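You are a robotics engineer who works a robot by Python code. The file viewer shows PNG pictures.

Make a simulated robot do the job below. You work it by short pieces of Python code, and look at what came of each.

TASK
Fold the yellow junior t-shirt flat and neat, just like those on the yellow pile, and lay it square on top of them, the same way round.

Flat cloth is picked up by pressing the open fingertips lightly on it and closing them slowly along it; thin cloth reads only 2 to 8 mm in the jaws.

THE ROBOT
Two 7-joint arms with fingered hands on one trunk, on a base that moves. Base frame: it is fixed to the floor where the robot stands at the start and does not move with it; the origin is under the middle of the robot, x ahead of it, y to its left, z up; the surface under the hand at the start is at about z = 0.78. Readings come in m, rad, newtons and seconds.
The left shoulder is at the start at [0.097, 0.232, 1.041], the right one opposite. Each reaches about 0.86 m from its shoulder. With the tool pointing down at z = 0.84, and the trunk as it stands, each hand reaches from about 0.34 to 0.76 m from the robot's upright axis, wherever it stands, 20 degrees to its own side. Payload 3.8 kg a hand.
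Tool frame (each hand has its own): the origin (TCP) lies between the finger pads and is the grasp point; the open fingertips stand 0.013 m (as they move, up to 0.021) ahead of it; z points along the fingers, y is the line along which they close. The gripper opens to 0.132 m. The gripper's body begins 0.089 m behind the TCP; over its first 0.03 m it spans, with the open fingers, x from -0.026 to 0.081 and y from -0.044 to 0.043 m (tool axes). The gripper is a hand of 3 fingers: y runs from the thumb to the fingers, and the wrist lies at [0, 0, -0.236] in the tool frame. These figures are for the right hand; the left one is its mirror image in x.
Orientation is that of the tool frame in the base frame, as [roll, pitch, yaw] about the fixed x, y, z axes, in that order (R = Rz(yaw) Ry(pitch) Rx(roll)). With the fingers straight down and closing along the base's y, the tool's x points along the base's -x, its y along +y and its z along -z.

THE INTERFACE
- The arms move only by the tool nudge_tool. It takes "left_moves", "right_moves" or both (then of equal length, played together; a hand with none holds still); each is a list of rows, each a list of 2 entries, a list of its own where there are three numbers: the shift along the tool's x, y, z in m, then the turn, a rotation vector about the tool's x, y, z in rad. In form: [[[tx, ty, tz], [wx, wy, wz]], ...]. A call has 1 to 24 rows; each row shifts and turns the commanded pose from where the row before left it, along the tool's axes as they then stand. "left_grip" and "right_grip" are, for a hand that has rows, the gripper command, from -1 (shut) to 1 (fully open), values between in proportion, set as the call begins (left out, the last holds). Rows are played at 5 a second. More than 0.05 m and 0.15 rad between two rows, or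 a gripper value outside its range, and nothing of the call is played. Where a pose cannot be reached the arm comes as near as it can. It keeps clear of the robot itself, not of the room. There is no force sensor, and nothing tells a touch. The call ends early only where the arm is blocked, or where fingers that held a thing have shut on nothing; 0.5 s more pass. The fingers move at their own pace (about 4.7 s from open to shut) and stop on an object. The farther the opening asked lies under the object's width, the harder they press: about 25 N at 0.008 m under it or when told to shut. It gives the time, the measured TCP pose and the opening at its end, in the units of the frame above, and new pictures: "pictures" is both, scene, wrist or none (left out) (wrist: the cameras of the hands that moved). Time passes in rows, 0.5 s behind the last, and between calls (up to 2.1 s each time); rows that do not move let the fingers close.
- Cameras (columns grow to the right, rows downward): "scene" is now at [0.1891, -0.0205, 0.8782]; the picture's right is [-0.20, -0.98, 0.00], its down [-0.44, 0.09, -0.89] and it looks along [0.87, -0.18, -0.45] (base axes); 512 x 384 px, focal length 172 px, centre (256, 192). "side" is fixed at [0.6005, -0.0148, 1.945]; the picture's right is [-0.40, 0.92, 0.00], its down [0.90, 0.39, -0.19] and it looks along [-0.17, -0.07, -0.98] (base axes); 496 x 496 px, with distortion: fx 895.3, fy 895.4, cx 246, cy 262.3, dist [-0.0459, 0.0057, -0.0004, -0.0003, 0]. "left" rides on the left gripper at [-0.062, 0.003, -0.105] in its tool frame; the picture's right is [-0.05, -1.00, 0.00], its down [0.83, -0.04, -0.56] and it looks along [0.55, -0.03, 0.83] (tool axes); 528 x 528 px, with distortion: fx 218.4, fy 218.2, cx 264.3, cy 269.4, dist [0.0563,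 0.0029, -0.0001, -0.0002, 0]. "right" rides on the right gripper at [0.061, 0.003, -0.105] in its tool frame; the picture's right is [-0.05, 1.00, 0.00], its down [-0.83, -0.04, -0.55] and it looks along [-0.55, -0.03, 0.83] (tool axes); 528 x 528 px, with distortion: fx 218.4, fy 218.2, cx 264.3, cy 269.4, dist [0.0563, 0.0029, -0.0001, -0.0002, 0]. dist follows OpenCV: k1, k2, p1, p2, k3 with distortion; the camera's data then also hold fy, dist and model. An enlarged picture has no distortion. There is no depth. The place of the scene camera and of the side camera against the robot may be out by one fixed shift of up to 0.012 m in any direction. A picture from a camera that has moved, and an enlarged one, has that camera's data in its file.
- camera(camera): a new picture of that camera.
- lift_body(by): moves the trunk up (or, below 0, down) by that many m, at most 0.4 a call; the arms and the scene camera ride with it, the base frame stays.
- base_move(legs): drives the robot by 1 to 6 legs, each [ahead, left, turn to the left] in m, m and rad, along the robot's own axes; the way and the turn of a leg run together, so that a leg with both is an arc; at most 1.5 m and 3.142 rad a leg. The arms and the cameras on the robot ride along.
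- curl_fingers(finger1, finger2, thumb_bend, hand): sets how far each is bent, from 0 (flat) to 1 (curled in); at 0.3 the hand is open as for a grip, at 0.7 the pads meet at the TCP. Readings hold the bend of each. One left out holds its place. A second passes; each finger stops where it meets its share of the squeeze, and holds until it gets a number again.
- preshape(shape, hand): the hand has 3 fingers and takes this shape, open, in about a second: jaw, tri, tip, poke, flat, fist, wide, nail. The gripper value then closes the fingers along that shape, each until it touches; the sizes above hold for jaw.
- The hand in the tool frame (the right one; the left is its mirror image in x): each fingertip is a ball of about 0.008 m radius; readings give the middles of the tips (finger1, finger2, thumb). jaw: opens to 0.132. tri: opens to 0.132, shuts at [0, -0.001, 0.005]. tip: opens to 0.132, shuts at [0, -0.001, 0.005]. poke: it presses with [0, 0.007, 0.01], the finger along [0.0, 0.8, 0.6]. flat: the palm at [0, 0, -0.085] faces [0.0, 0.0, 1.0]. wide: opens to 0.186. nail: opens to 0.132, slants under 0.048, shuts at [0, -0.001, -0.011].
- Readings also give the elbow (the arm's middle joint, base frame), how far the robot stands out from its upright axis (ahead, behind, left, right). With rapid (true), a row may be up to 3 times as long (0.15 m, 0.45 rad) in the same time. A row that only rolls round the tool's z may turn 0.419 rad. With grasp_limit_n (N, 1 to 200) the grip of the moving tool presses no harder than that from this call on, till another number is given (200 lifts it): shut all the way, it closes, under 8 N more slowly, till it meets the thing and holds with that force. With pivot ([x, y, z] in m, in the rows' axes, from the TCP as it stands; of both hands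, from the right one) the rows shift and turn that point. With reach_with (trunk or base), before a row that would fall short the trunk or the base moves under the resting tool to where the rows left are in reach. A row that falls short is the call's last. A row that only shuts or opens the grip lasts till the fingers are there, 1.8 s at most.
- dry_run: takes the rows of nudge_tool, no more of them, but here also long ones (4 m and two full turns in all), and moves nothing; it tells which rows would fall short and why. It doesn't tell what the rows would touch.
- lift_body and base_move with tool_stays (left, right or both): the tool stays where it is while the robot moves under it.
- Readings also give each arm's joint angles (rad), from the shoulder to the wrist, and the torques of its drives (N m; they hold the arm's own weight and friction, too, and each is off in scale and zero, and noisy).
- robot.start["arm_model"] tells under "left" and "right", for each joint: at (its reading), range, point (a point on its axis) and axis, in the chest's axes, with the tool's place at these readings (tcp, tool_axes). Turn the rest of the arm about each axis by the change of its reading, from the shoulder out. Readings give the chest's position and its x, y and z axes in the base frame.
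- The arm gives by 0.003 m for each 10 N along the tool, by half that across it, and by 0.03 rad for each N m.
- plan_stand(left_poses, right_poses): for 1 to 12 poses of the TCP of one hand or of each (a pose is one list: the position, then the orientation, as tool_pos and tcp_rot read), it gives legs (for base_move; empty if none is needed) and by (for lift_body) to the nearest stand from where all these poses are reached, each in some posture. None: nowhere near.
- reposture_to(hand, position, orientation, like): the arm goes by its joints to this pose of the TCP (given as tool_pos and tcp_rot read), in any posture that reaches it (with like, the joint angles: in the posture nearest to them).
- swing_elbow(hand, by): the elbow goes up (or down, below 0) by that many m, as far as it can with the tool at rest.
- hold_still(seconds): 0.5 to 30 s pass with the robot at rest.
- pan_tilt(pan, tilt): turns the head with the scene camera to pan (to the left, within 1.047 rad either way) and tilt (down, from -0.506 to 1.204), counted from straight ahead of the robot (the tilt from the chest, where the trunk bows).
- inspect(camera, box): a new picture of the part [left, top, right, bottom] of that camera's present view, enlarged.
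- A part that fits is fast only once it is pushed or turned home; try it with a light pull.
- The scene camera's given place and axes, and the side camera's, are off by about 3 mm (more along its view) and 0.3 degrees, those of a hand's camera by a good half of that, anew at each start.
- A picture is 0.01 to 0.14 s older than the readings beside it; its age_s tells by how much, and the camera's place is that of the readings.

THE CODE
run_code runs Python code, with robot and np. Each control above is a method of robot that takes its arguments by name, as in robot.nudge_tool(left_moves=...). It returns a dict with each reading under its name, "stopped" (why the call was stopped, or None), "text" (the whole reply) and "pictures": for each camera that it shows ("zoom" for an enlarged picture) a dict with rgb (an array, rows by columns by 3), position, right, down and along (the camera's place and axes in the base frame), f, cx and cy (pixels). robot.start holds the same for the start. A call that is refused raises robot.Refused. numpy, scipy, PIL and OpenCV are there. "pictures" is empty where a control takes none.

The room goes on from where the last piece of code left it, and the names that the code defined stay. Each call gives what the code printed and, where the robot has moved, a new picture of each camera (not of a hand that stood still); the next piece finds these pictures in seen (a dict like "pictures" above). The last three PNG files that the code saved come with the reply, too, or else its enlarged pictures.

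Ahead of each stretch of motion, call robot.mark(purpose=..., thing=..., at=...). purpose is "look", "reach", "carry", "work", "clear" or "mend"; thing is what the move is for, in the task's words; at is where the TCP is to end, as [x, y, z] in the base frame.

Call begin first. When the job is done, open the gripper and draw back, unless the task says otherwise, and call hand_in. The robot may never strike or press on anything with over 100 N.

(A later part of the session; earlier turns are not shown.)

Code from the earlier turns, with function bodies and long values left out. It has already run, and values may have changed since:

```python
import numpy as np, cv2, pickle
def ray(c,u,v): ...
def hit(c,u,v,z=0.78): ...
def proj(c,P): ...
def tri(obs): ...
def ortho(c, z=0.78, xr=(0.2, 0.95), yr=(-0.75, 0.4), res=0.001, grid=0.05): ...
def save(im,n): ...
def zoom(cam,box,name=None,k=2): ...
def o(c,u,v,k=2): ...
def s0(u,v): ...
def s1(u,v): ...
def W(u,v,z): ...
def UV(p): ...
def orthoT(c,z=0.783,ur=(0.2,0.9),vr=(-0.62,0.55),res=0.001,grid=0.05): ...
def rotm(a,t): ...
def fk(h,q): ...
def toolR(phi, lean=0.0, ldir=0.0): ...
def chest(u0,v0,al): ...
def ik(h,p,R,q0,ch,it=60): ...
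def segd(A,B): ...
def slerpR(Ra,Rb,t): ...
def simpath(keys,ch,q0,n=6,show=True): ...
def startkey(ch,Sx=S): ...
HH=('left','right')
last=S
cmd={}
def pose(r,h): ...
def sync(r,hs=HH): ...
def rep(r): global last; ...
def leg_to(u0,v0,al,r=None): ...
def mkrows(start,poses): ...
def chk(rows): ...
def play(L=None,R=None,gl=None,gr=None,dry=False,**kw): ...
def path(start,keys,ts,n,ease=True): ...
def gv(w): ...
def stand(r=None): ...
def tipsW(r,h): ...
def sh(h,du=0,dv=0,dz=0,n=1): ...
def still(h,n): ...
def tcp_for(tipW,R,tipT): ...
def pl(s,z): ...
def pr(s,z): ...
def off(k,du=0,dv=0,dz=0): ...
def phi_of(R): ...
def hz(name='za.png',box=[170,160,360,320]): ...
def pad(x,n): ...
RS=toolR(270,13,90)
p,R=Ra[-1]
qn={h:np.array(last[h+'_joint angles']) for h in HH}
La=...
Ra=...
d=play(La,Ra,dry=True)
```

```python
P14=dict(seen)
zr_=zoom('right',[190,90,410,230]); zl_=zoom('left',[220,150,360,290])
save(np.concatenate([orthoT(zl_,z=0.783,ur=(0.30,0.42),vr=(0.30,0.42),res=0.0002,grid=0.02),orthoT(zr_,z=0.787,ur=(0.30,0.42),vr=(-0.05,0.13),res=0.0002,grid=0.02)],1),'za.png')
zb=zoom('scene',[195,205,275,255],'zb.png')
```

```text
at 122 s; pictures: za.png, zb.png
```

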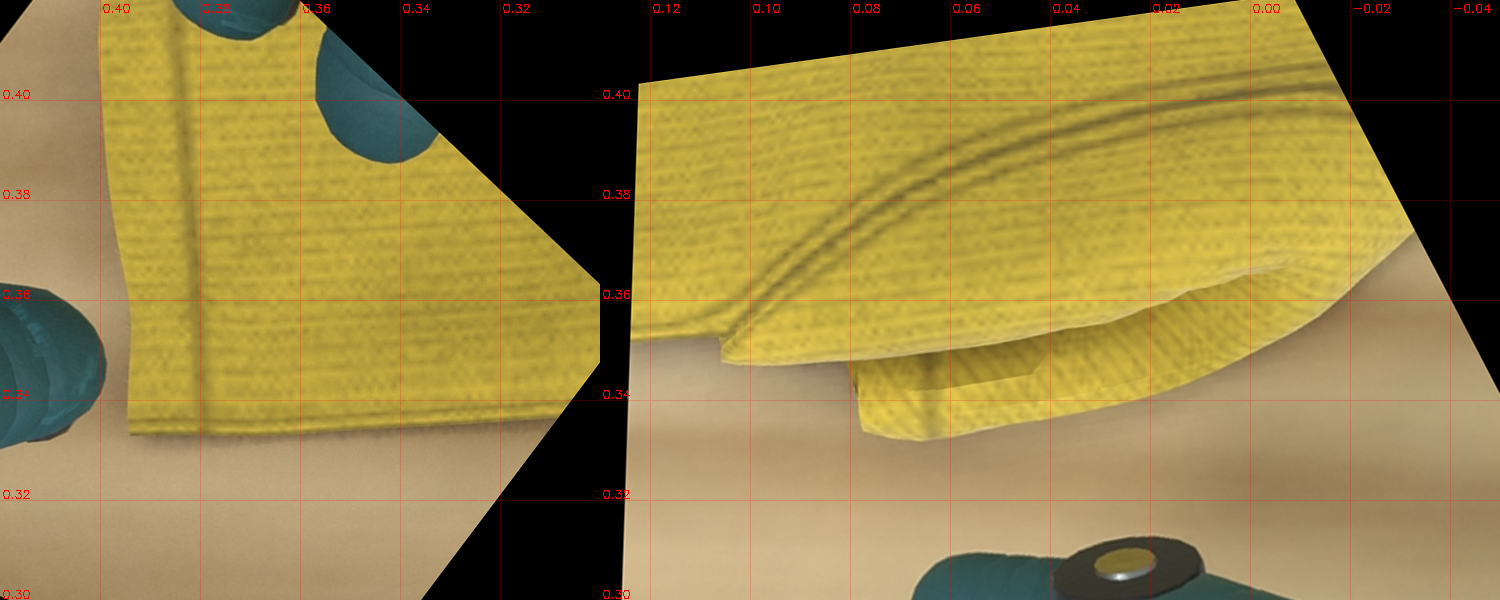

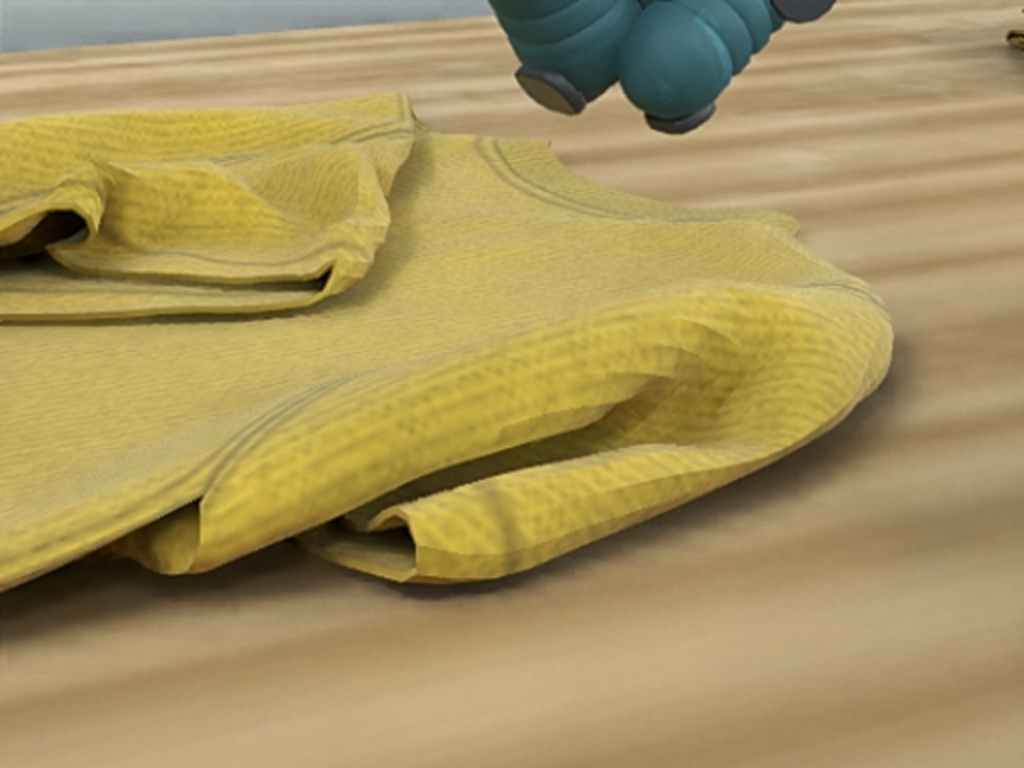

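```python
RD=toolR(280,9,117)
La=path(cmd['left'],[(W(0.339,0.388,0.825),toolR(-41)),(W(0.3375,0.390,0.7945),toolR(-41))],[0.6,1],10)
Ra=path(cmd['right'],[(W(0.328,0.061,0.825),RD),(W(0.330,0.061,0.792),RD)],[0.6,1],10)
robot.mark(purpose='mend',thing='near sleeve of the yellow t-shirt',at=[float(x) for x in W(0.27,0.01,0.793)])
d=play(La,Ra,dry=True)
if 'every row' in d['text']:
    r=play(La,Ra)
    for h in HH: print(np.array(r[h+'_joint torques']))
    hz()
    zb=zoom('scene',[195,195,285,260],'zb.png')
```

```text
[(np.float64(0.012093790554451912), np.float64(0.0035422421855417184)), (np.float64(0.009523829813073472), np.float64(0.022808613614431553))]
every row is in reach
left fingertips at the last pose, as now bent (base frame): [[0.445, 0.237, 0.789], [0.466, 0.249, 0.789], [0.429, 0.287, 0.79]]
right fingertips at the last pose, as now bent (base frame): [[0.344, -0.049, 0.786], [0.32, -0.046, 0.787], [0.333, -0.04, 0.791]]
t 125.2 stopped None base [-0.1361  0.248 ] al 3.1 chest z 1.0273
  left uvz [0.3372 0.3896 0.7974] off [-0.0003 -0.0004  0.0029] 0.4deg w 0.0342 tips [-0.0116  0.0255  0.0043  0.0122  0.0238  0.0054  0.0006 -0.0264  0.0035] q [ 2.02  1.08 -1.38  1.95 -1.51  1.46 -2.59]
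  right uvz [0.3299 0.0614 0.7929] off [-0.0001  0.0004  0.0009] 0.3deg w 0.0 tips [ 0.0124 -0.0003  0.003  -0.0124 -0.001   0.0046 -0.0001 -0.0015  0.0008] q [ 1.95  1.44 -1.42  2.05 -1.36  1.3  -0.68]
[14.22  5.06  4.2   0.4   0.33 -0.03  0.14]
[11.02  4.47  5.83 -0.73 -0.02 -0.2   0.01]
at 126 s; pictures: scene, right, left, side, za.png, zb.png
```

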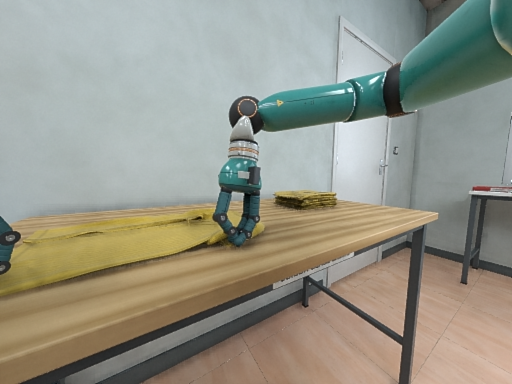

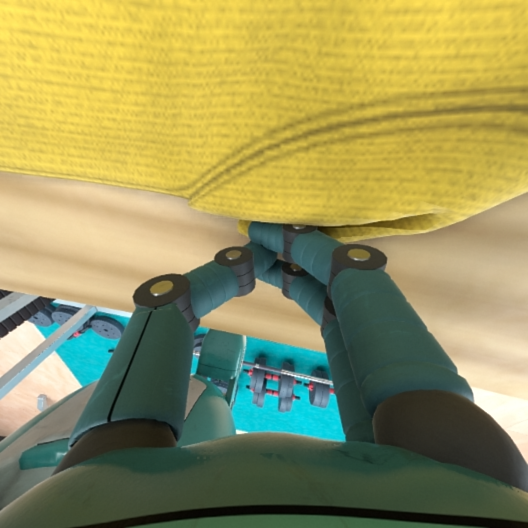

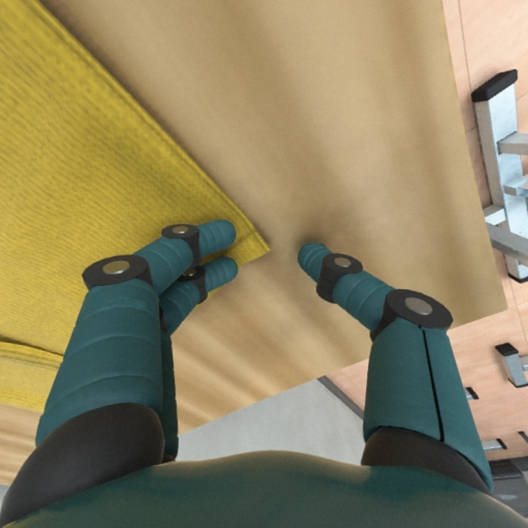

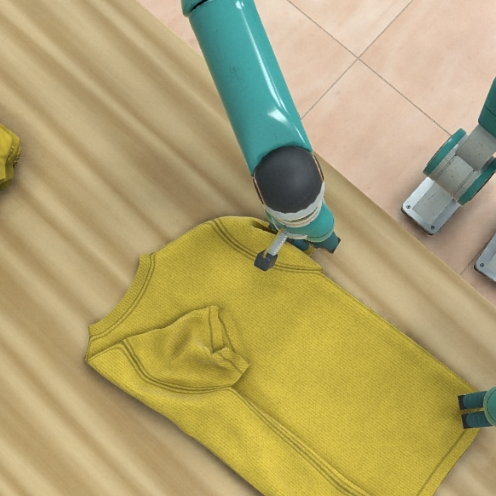

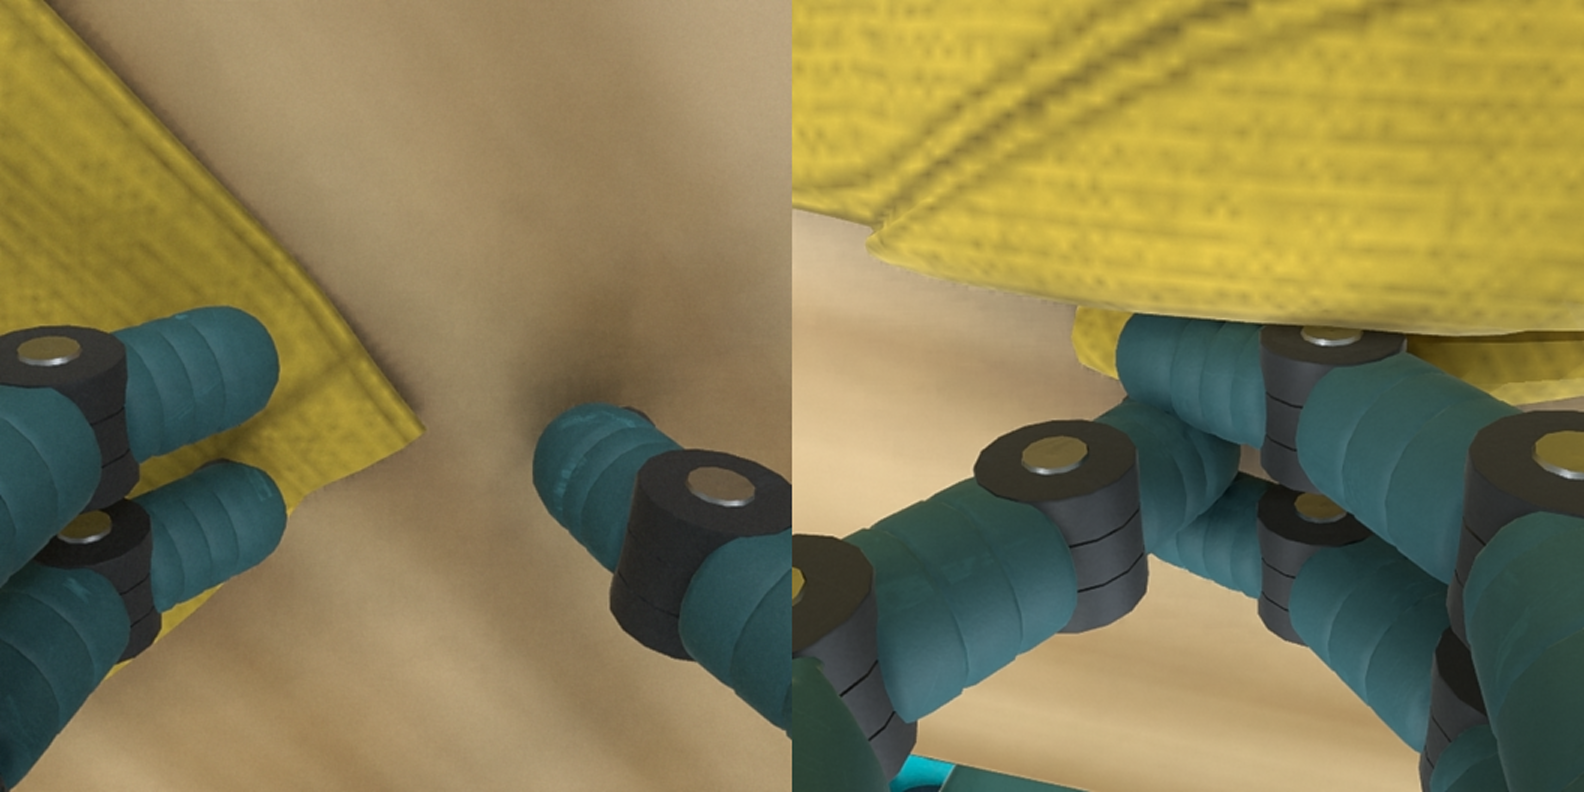

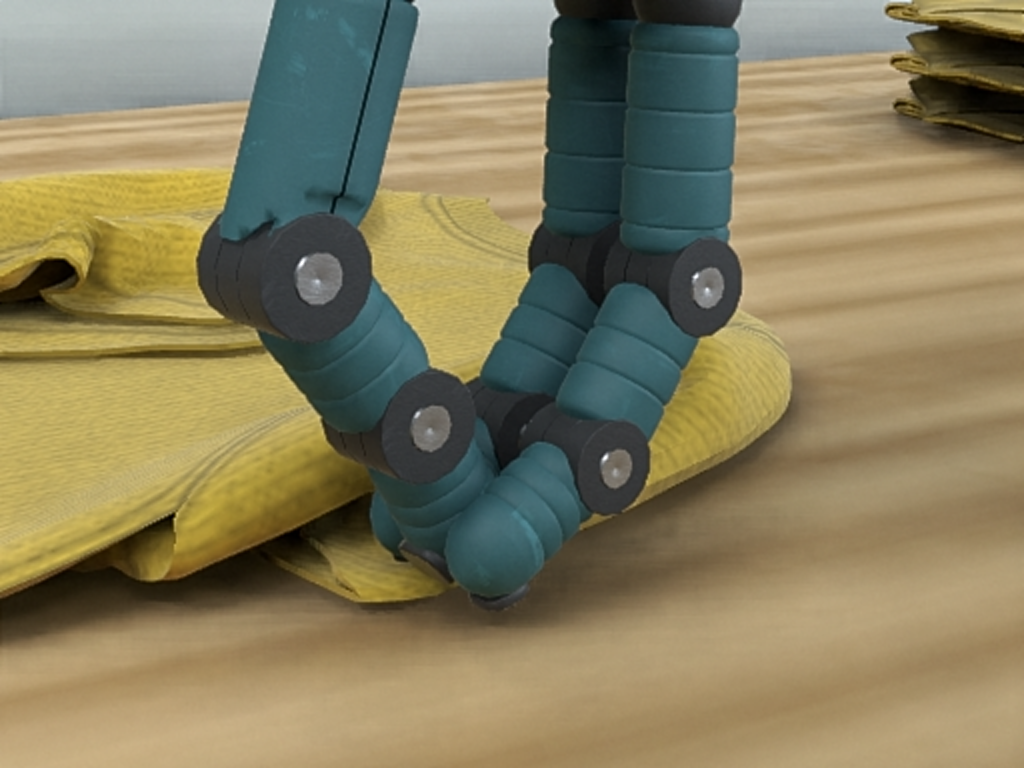

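```python
Ra=[]; ft=[0.012,0.0,0.004]
for t in np.linspace(1/14,1,14):
    a=np.radians(118+34*t); rad=0.119+0.012*t
    R=toolR(280+30*t,9,117+30*t)
    p=tcp_for(W(0.398+rad*np.cos(a),-0.045+rad*np.sin(a),0),R,ft); p[2]=0.7915
    Ra.append((p,R))
d=play(None,Ra,dry=True)
if 'every row' in d['text']:
    r=play(None,Ra)
    zb=zoom('scene',[170,190,330,280],'zb.png')
    save(orthoT(zoom('side',[0,0,496,496]),z=0.787,vr=(-0.15,0.45),ur=(0.22,0.69),res=0.0005),'za.png')
```

```text
[(np.float64(0.007093321567433938), np.float64(0.03739991254273637))]
every row is in reach
right fingertips at the last pose, as now bent (base frame): [[0.273, -0.073, 0.787], [0.251, -0.081, 0.788], [0.262, -0.076, 0.791]]
t 131.9 stopped None base [-0.1361  0.248 ] al 3.1 chest z 1.0266
  left uvz [0.3371 0.3897 0.7973] off [-0.0004 -0.0003  0.0028] 0.4deg w 0.035 tips [-0.0116  0.0255  0.0043  0.0121  0.0252  0.0043  0.0006 -0.0264  0.0035] q [ 2.03  1.08 -1.39  1.95 -1.5   1.46 -2.59]
  right uvz [0.2736 0.0087 0.7924] off [-0.0001  0.0003  0.0009] 0.4deg w 0.0 tips [ 0.0124 -0.0003  0.003  -0.0124 -0.001   0.0046 -0.0001 -0.0015  0.0008] q [ 1.93  1.63 -1.45  2.22 -1.33  1.34 -1.23]
at 133 s; pictures: scene, right, side, zb.png, za.png
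```

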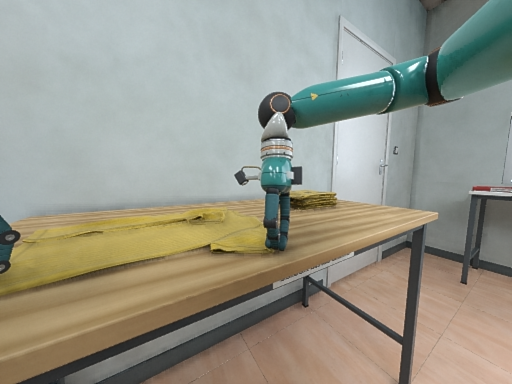

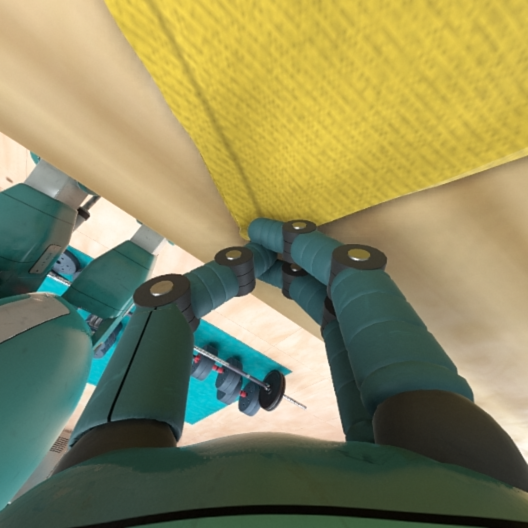

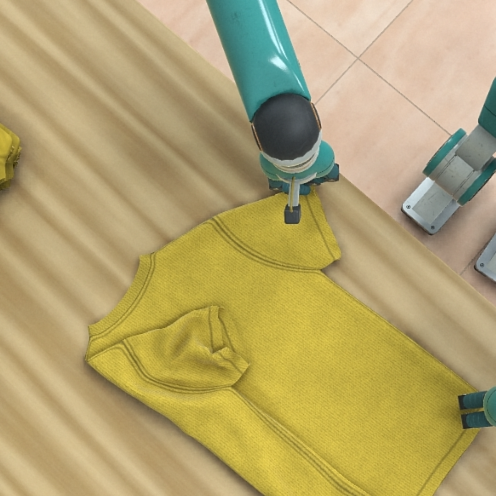

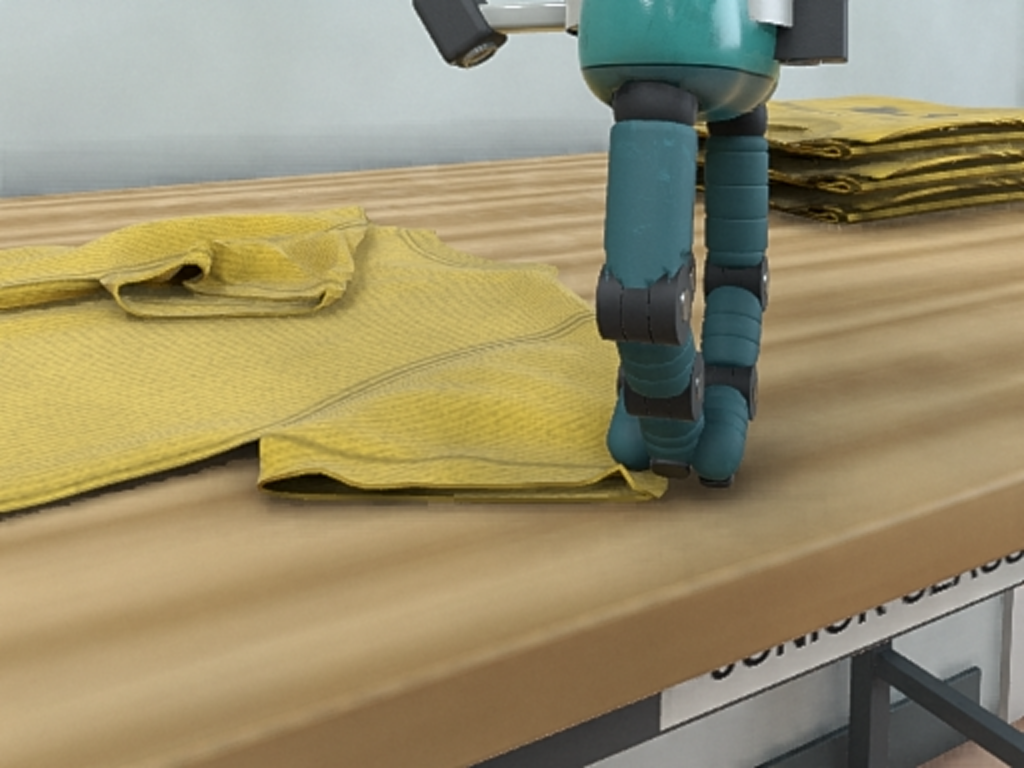

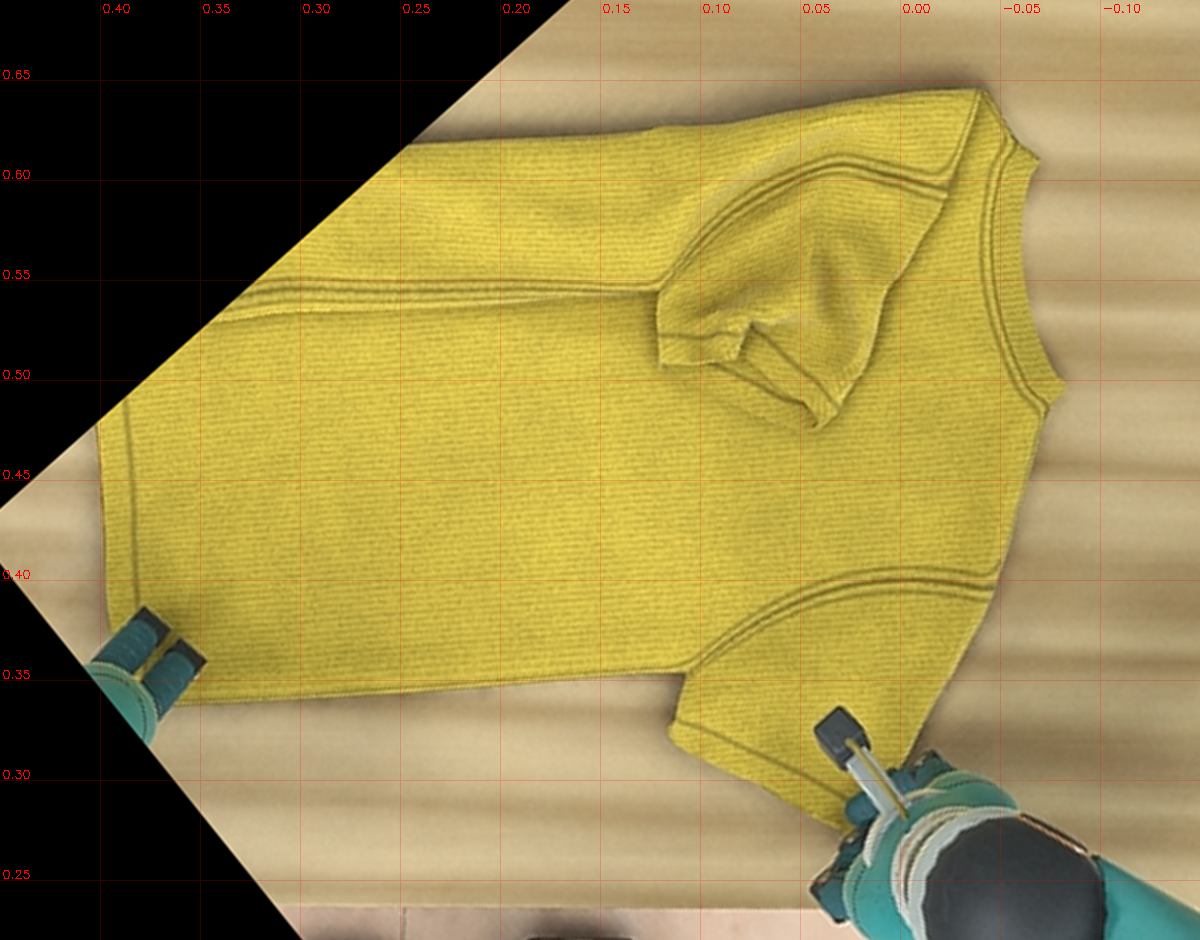

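```python
robot.mark(purpose='reach',thing='near cuff of the yellow t-shirt',at=[float(x) for x in W(0.272,0.018,0.793)])
Ra=path(cmd['right'],[(W(0.2737,0.0084,0.808),toolR(312,8,147)),(W(0.272,0.018,0.822),toolR(377))],[0.2,1],12,ease=False)
d=play(None,Ra,dry=True)
if 'every row' in d['text']:
    r=play(None,Ra[:2]); r=play(None,Ra[2:],gr=gv(0.034))
    zr_=zoom('right',[180,130,360,310],'zb.png')
    save(orthoT(zr_,z=0.784,ur=(0.22,0.34),vr=(-0.04,0.08),res=0.0002,grid=0.02),'za.png')
    zc=zoom('scene',[230,215,300,265],'zc.png')
```

```text
[(np.float64(0.008242417853885601), np.float64(0.11896755934089184))]
every row is in reach
right fingertips at the last pose, as now bent (base frame): [[0.264, -0.056, 0.818], [0.263, -0.08, 0.818], [0.262, -0.068, 0.821]]
t 133.7 stopped None base [-0.1361  0.248 ] al 3.1 chest z 1.0266
  left uvz [0.3371 0.3897 0.7974] off [-0.0004 -0.0003  0.0029] 0.5deg w 0.035 tips [-0.0116  0.0255  0.0043  0.0121  0.0252  0.0043  0.0006 -0.0264  0.0035] q [ 2.03  1.08 -1.39  1.95 -1.5   1.46 -2.59]
  right uvz [0.2733 0.0087 0.807 ] off [-0.0004  0.0003  0.0005] 0.1deg w 0.0 tips [ 0.0124 -0.0003  0.003  -0.0124 -0.001   0.0046 -0.0001 -0.0015  0.0008] q [ 1.95  1.64 -1.42  2.22 -1.31  1.37 -1.25]
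t 136.2 stopped None base [-0.1361  0.248 ] al 3.1 chest z 1.029
  left uvz [0.337  0.3898 0.7974] off [-0.0005 -0.0002  0.0029] 0.5deg w 0.035 tips [-0.0116  0.0255  0.0043  0.0121  0.0252  0.0043  0.0006 -0.0264  0.0035] q [ 2.02  1.08 -1.39  1.95 -1.51  1.45 -2.59]
  right uvz [0.2713 0.0184 0.8222] off [-0.0007  0.0004  0.0002] 0.0deg w 0.0356 tips [ 0.0121  0.0253  0.0052 -0.012   0.0247  0.0044  0.0003 -0.026   0.0035] q [ 1.93  1.61 -1.32  2.34 -1.43  1.43 -2.22]
at 136 s; pictures: scene, right, side, zb.png, za.png, zc.png
```

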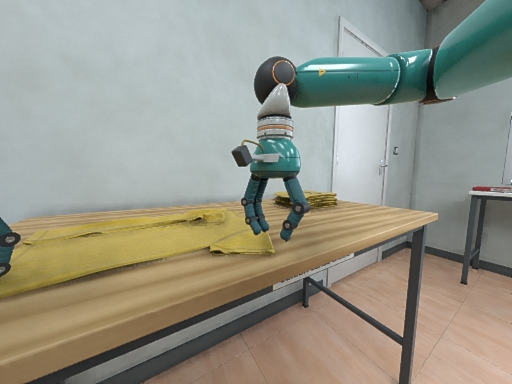

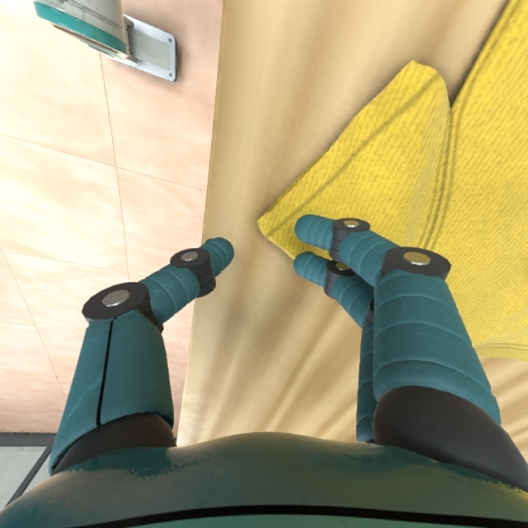

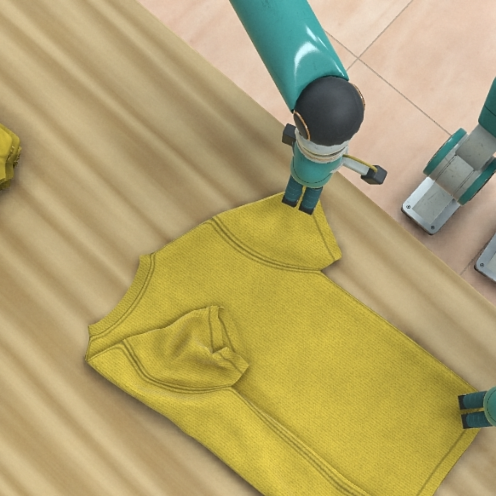

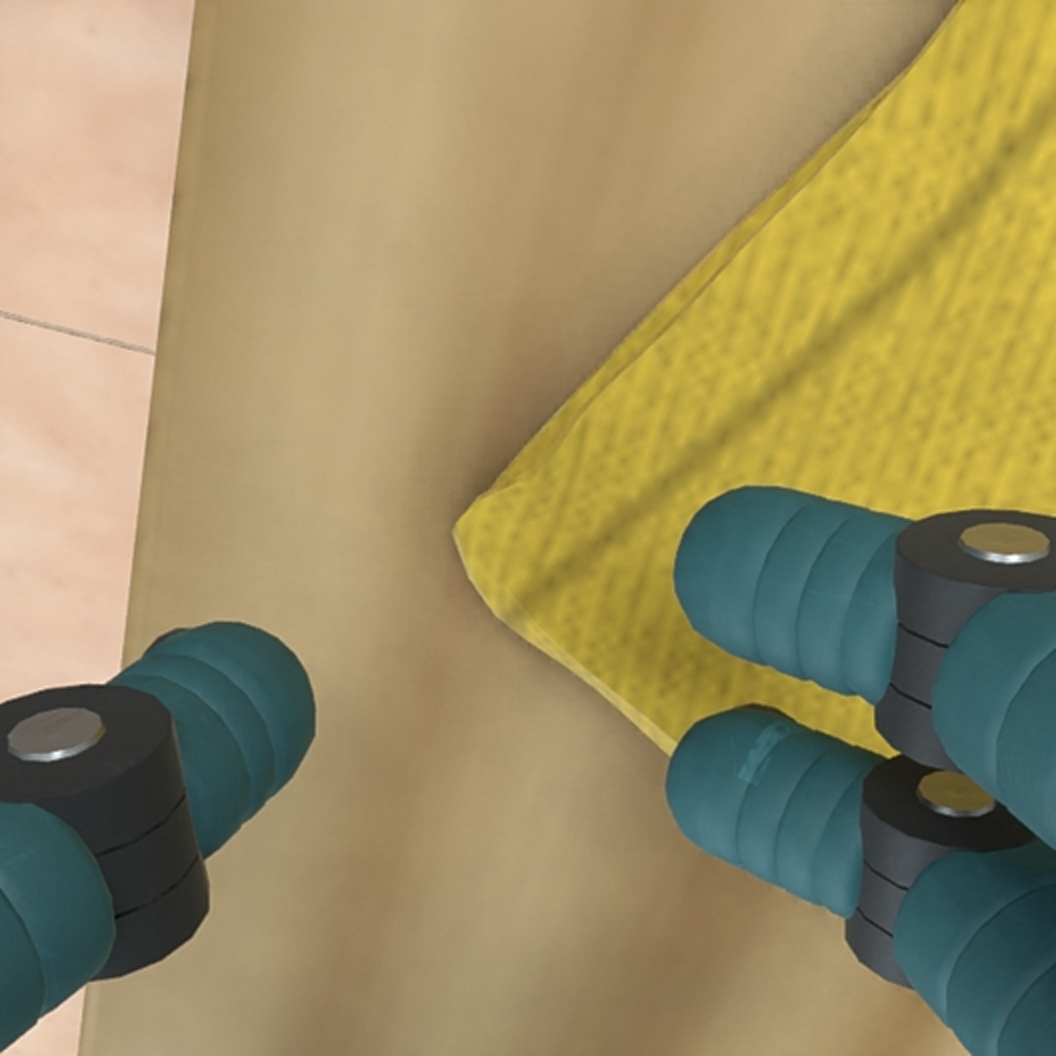

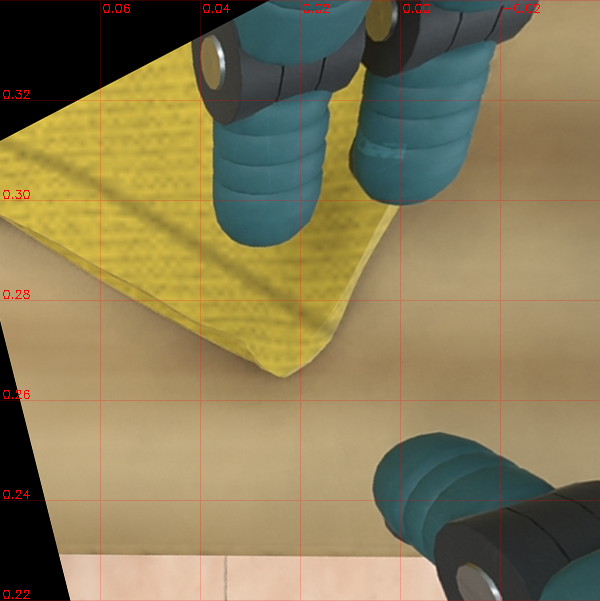

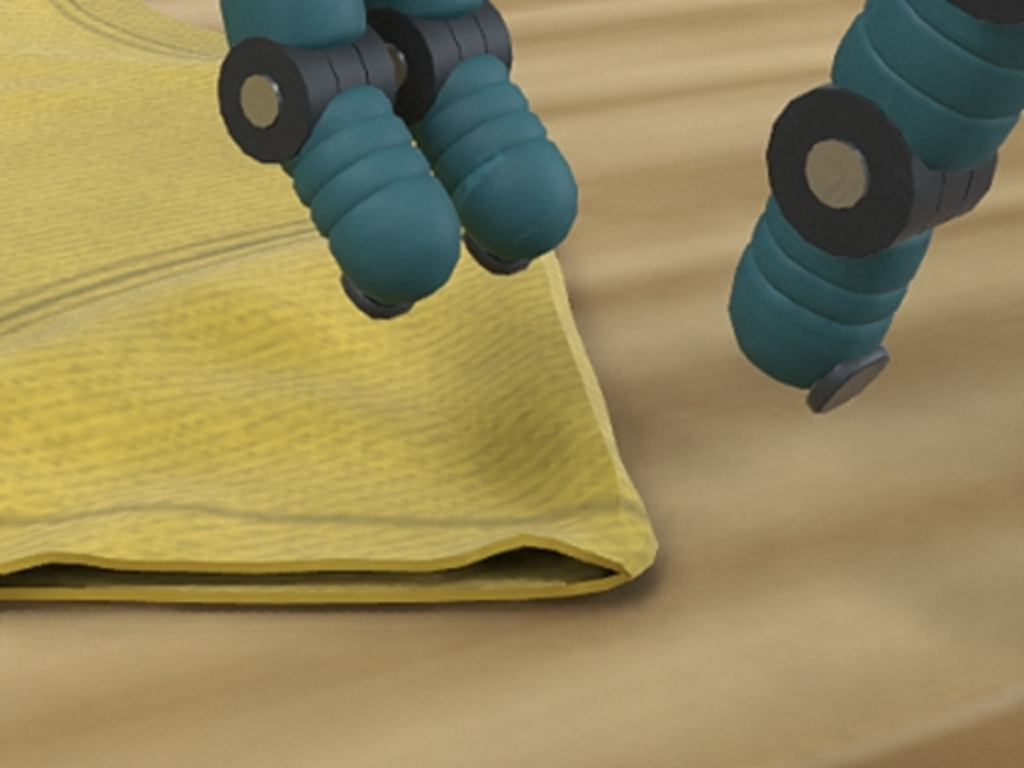

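```python
Ra=path(cmd['right'],[(W(0.2715,0.023,0.805),toolR(377)),(W(0.2715,0.023,0.790),toolR(377))],[0.5,1],6)
r=play(None,Ra)
print(r['right_joint torques'])
if pose(r,'right')[0][2]-cmd['right'][0][2]>0.0015:
    La=pad(sh('left',du=0.755*0.017,dv=-0.656*0.017,n=6),8); Ra=pad(sh('right',du=0.956*0.017,dv=0.292*0.017,n=6),8)
    r=play(La,Ra,gl=-1,gr=-1)
hz()
zc=zoom('scene',[230,215,310,265],'zc.png')
```

```text
t 137.8 stopped None base [-0.1361  0.248 ] al 3.1 chest z 1.0252
  left uvz [0.3369 0.3898 0.7973] off [-0.0006 -0.0002  0.0028] 0.5deg w 0.0353 tips [-0.0116  0.0255  0.0043  0.0121  0.0252  0.0043  0.0006 -0.0264  0.0035] q [ 2.03  1.08 -1.39  1.95 -1.5   1.46 -2.59]
  right uvz [0.2716 0.0239 0.7922] off [0.0001 0.0009 0.0022] 0.4deg w 0.0356 tips [ 0.0116  0.0246  0.0058 -0.0121  0.0227  0.0051  0.0003 -0.026   0.0035] q [ 1.95  1.58 -1.42  2.35 -1.51  1.36 -2.18]
[7.65, 4.31, 3.82, -0.35, 0.03, -0.07, 0.0]
t 139.9 stopped None base [-0.136   0.2481] al 3.1 chest z 1.0251
  left uvz [0.3504 0.378  0.7981] off [ 0.0001 -0.0008  0.0036] 0.3deg w 0.0 tips [-0.0121  0.0029  0.0062  0.0118  0.0033  0.006  -0.0001 -0.0048  0.0048] q [ 2.04  1.03 -1.39  1.88 -1.5   1.47 -2.61]
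  right uvz [0.2882 0.0287 0.7932] off [0.0004 0.0008 0.0032] 0.3deg w 0.0 tips [ 0.0117  0.0036  0.0066 -0.0118  0.0059  0.006   0.0003 -0.0079  0.0052] q [ 1.95  1.54 -1.42  2.28 -1.5   1.37 -2.2 ]
at 140 s; pictures: scene, right, left, side, za.png, zc.png
```

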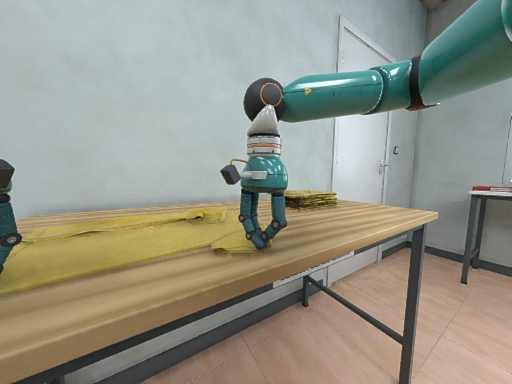

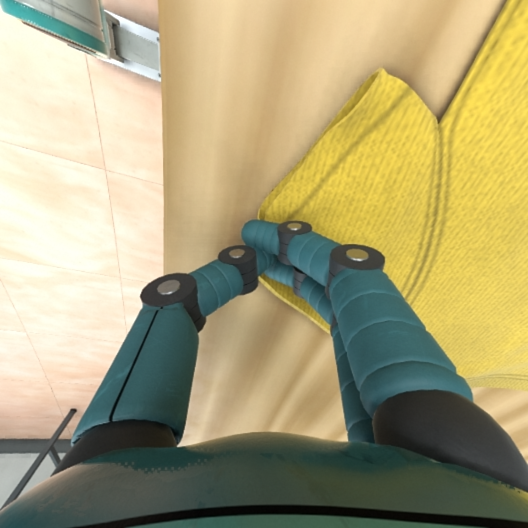

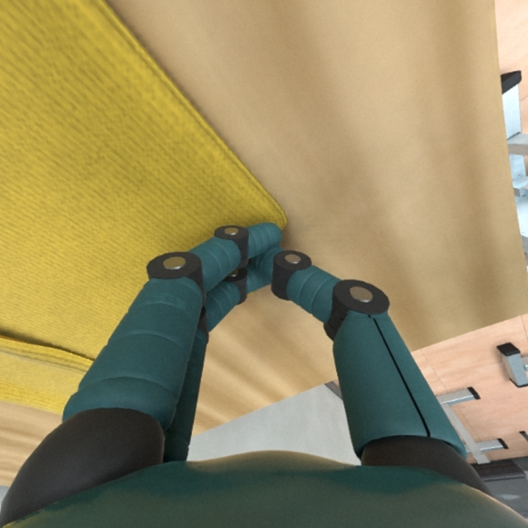

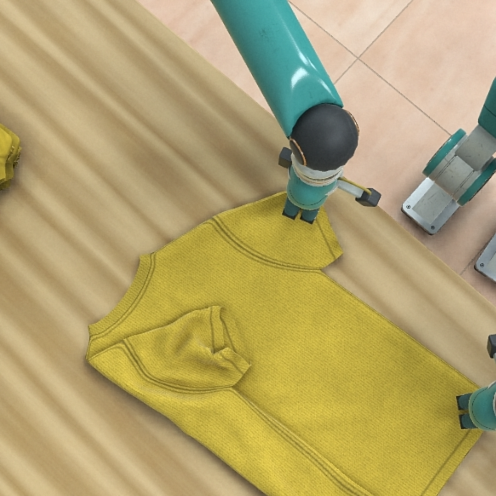

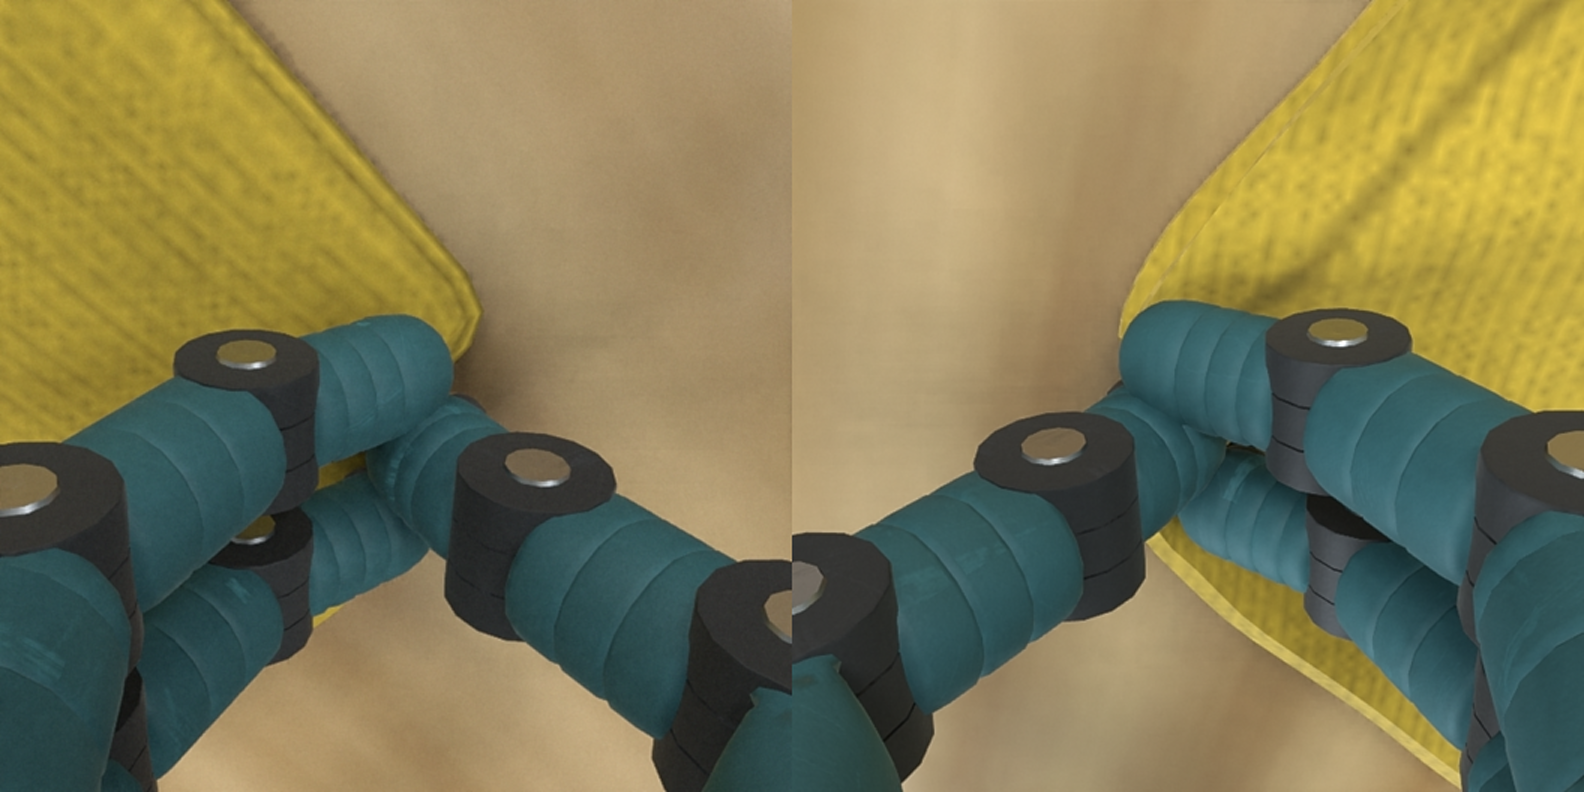

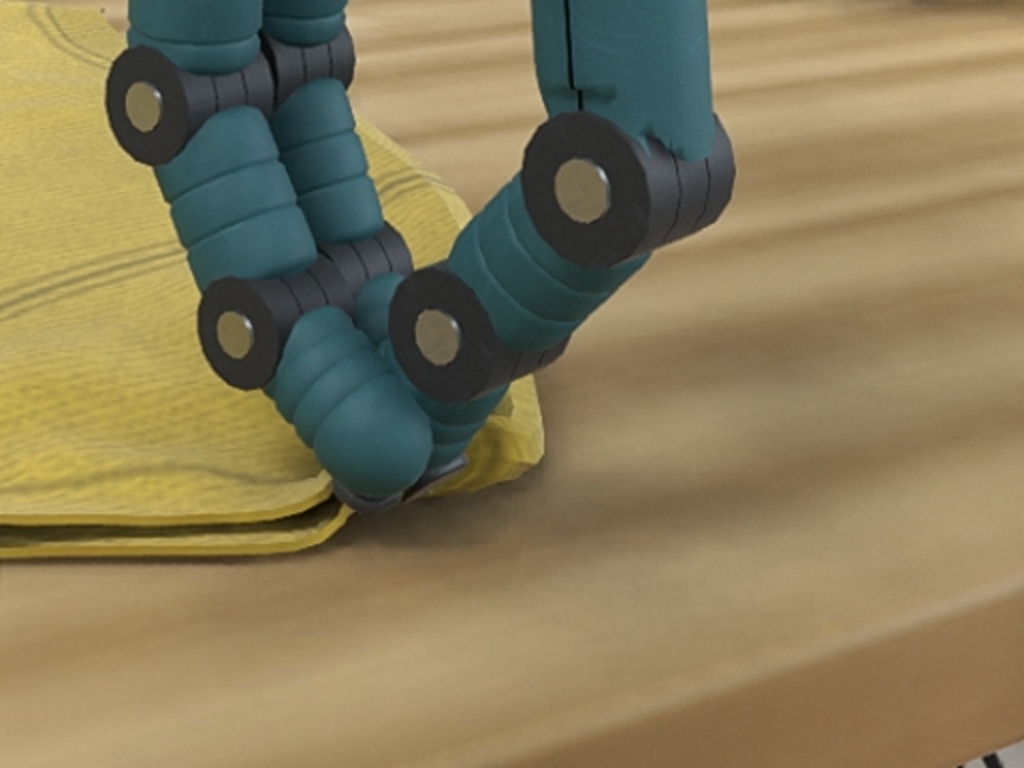

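```python
r=play(sh('left',dz=0.024,n=4),sh('right',dz=0.024,n=4))
hz()
zc=zoom('scene',[220,205,310,265],'zc.png')
```

```text
t 141.6 stopped None base [-0.1361  0.248 ] al 3.1 chest z 1.0252
  left uvz [0.3496 0.3787 0.8184] off [-0.0008 -0.0001 -0.0001] 0.1deg w 0.0 tips [-0.0117  0.0003  0.0046  0.0114  0.0001  0.0039 -0.0004  0.0014  0.0034] q [ 2.07  1.04 -1.36  1.88 -1.46  1.51 -2.61]
  right uvz [0.2877 0.0284 0.8147] off [-0.      0.0004  0.0007] 0.0deg w 0.0 tips [ 0.0119 -0.0039  0.0013 -0.0123  0.006   0.0058 -0.0003 -0.0014  0.0021] q [ 1.98  1.56 -1.38  2.28 -1.44  1.42 -2.22]
at 142 s; pictures: scene, right, left, side, za.png, zc.png
```

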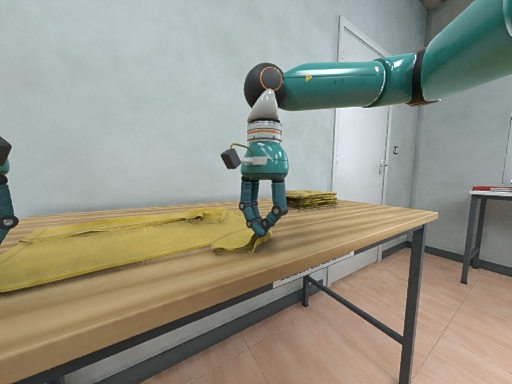

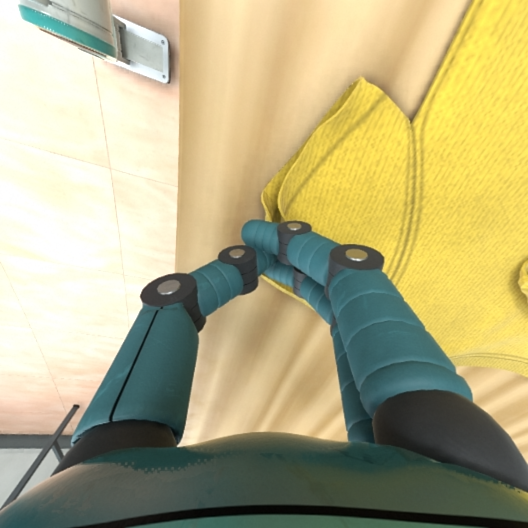

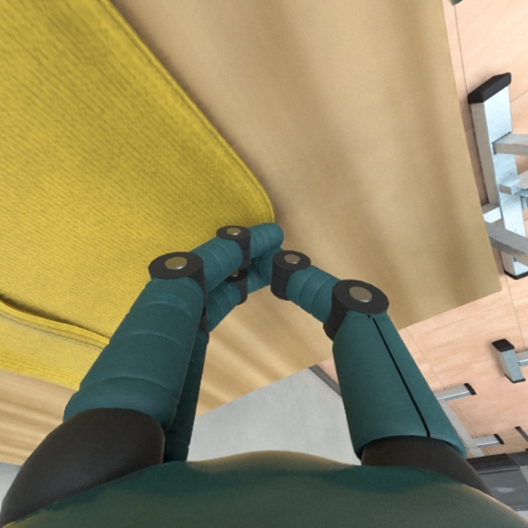

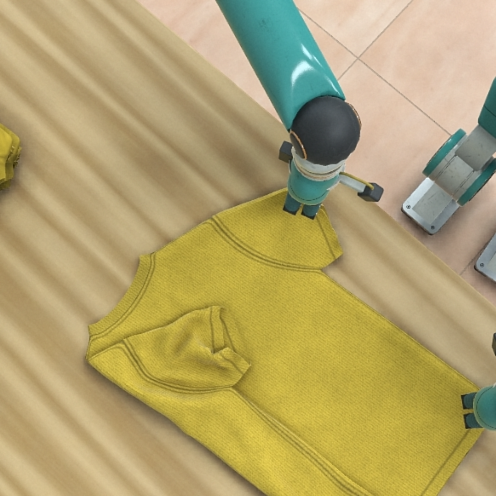

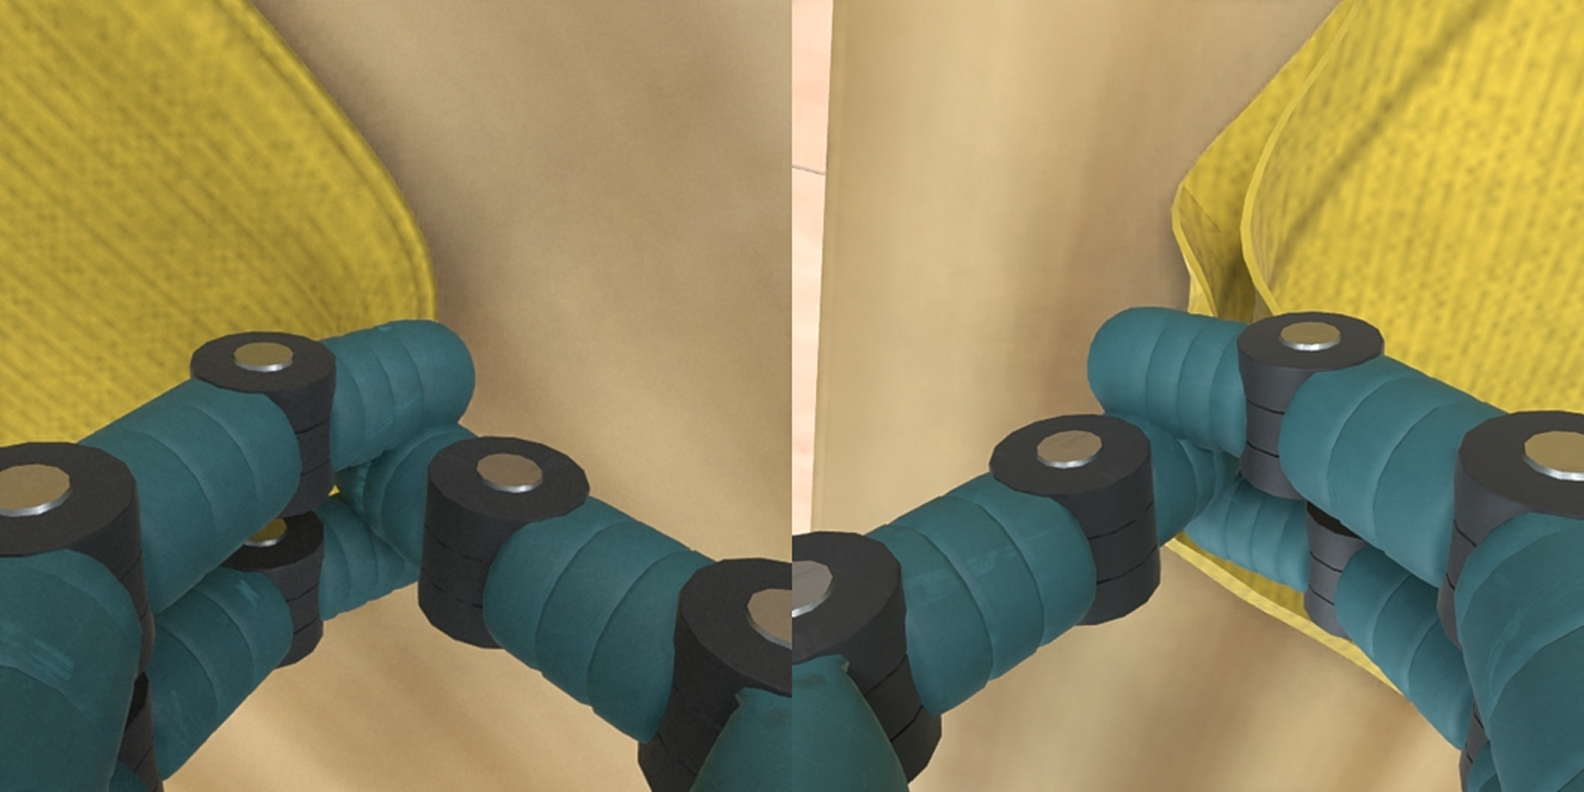

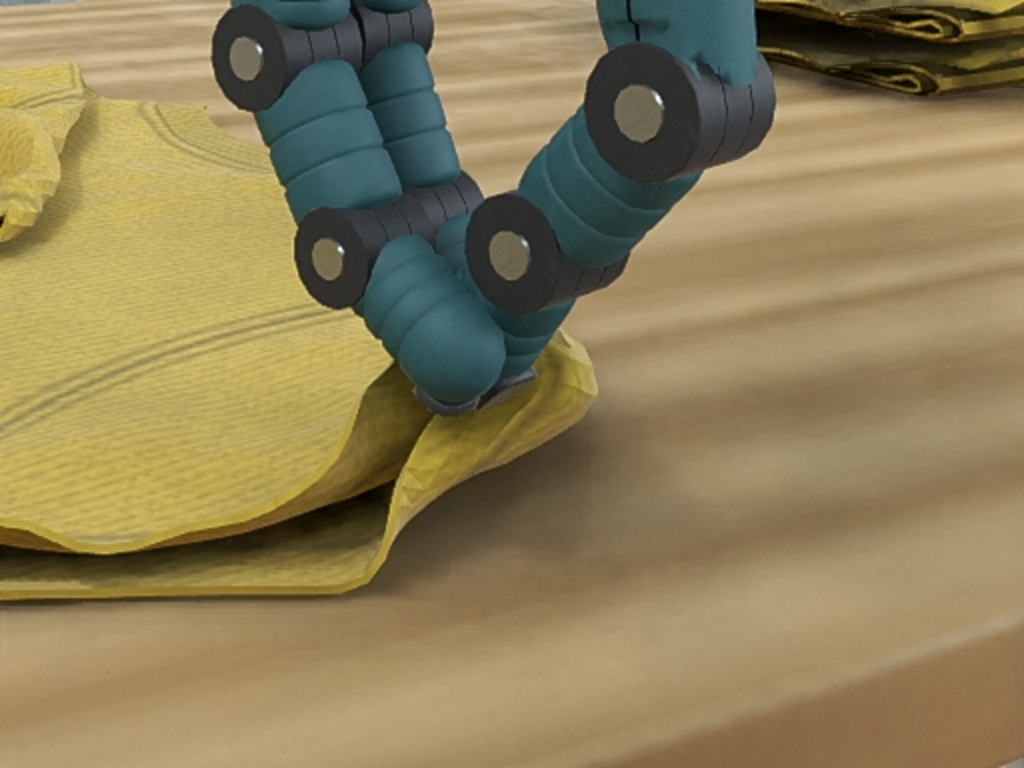

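```python
zoom('side',[410,340,496,460],'za.png')
zoom('scene',[0,200,110,310],'zb.png')
zoom('left',[0,0,330,420],'zc.png')
```

```text
at 142 s; pictures: za.png, zb.png, zc.png
```

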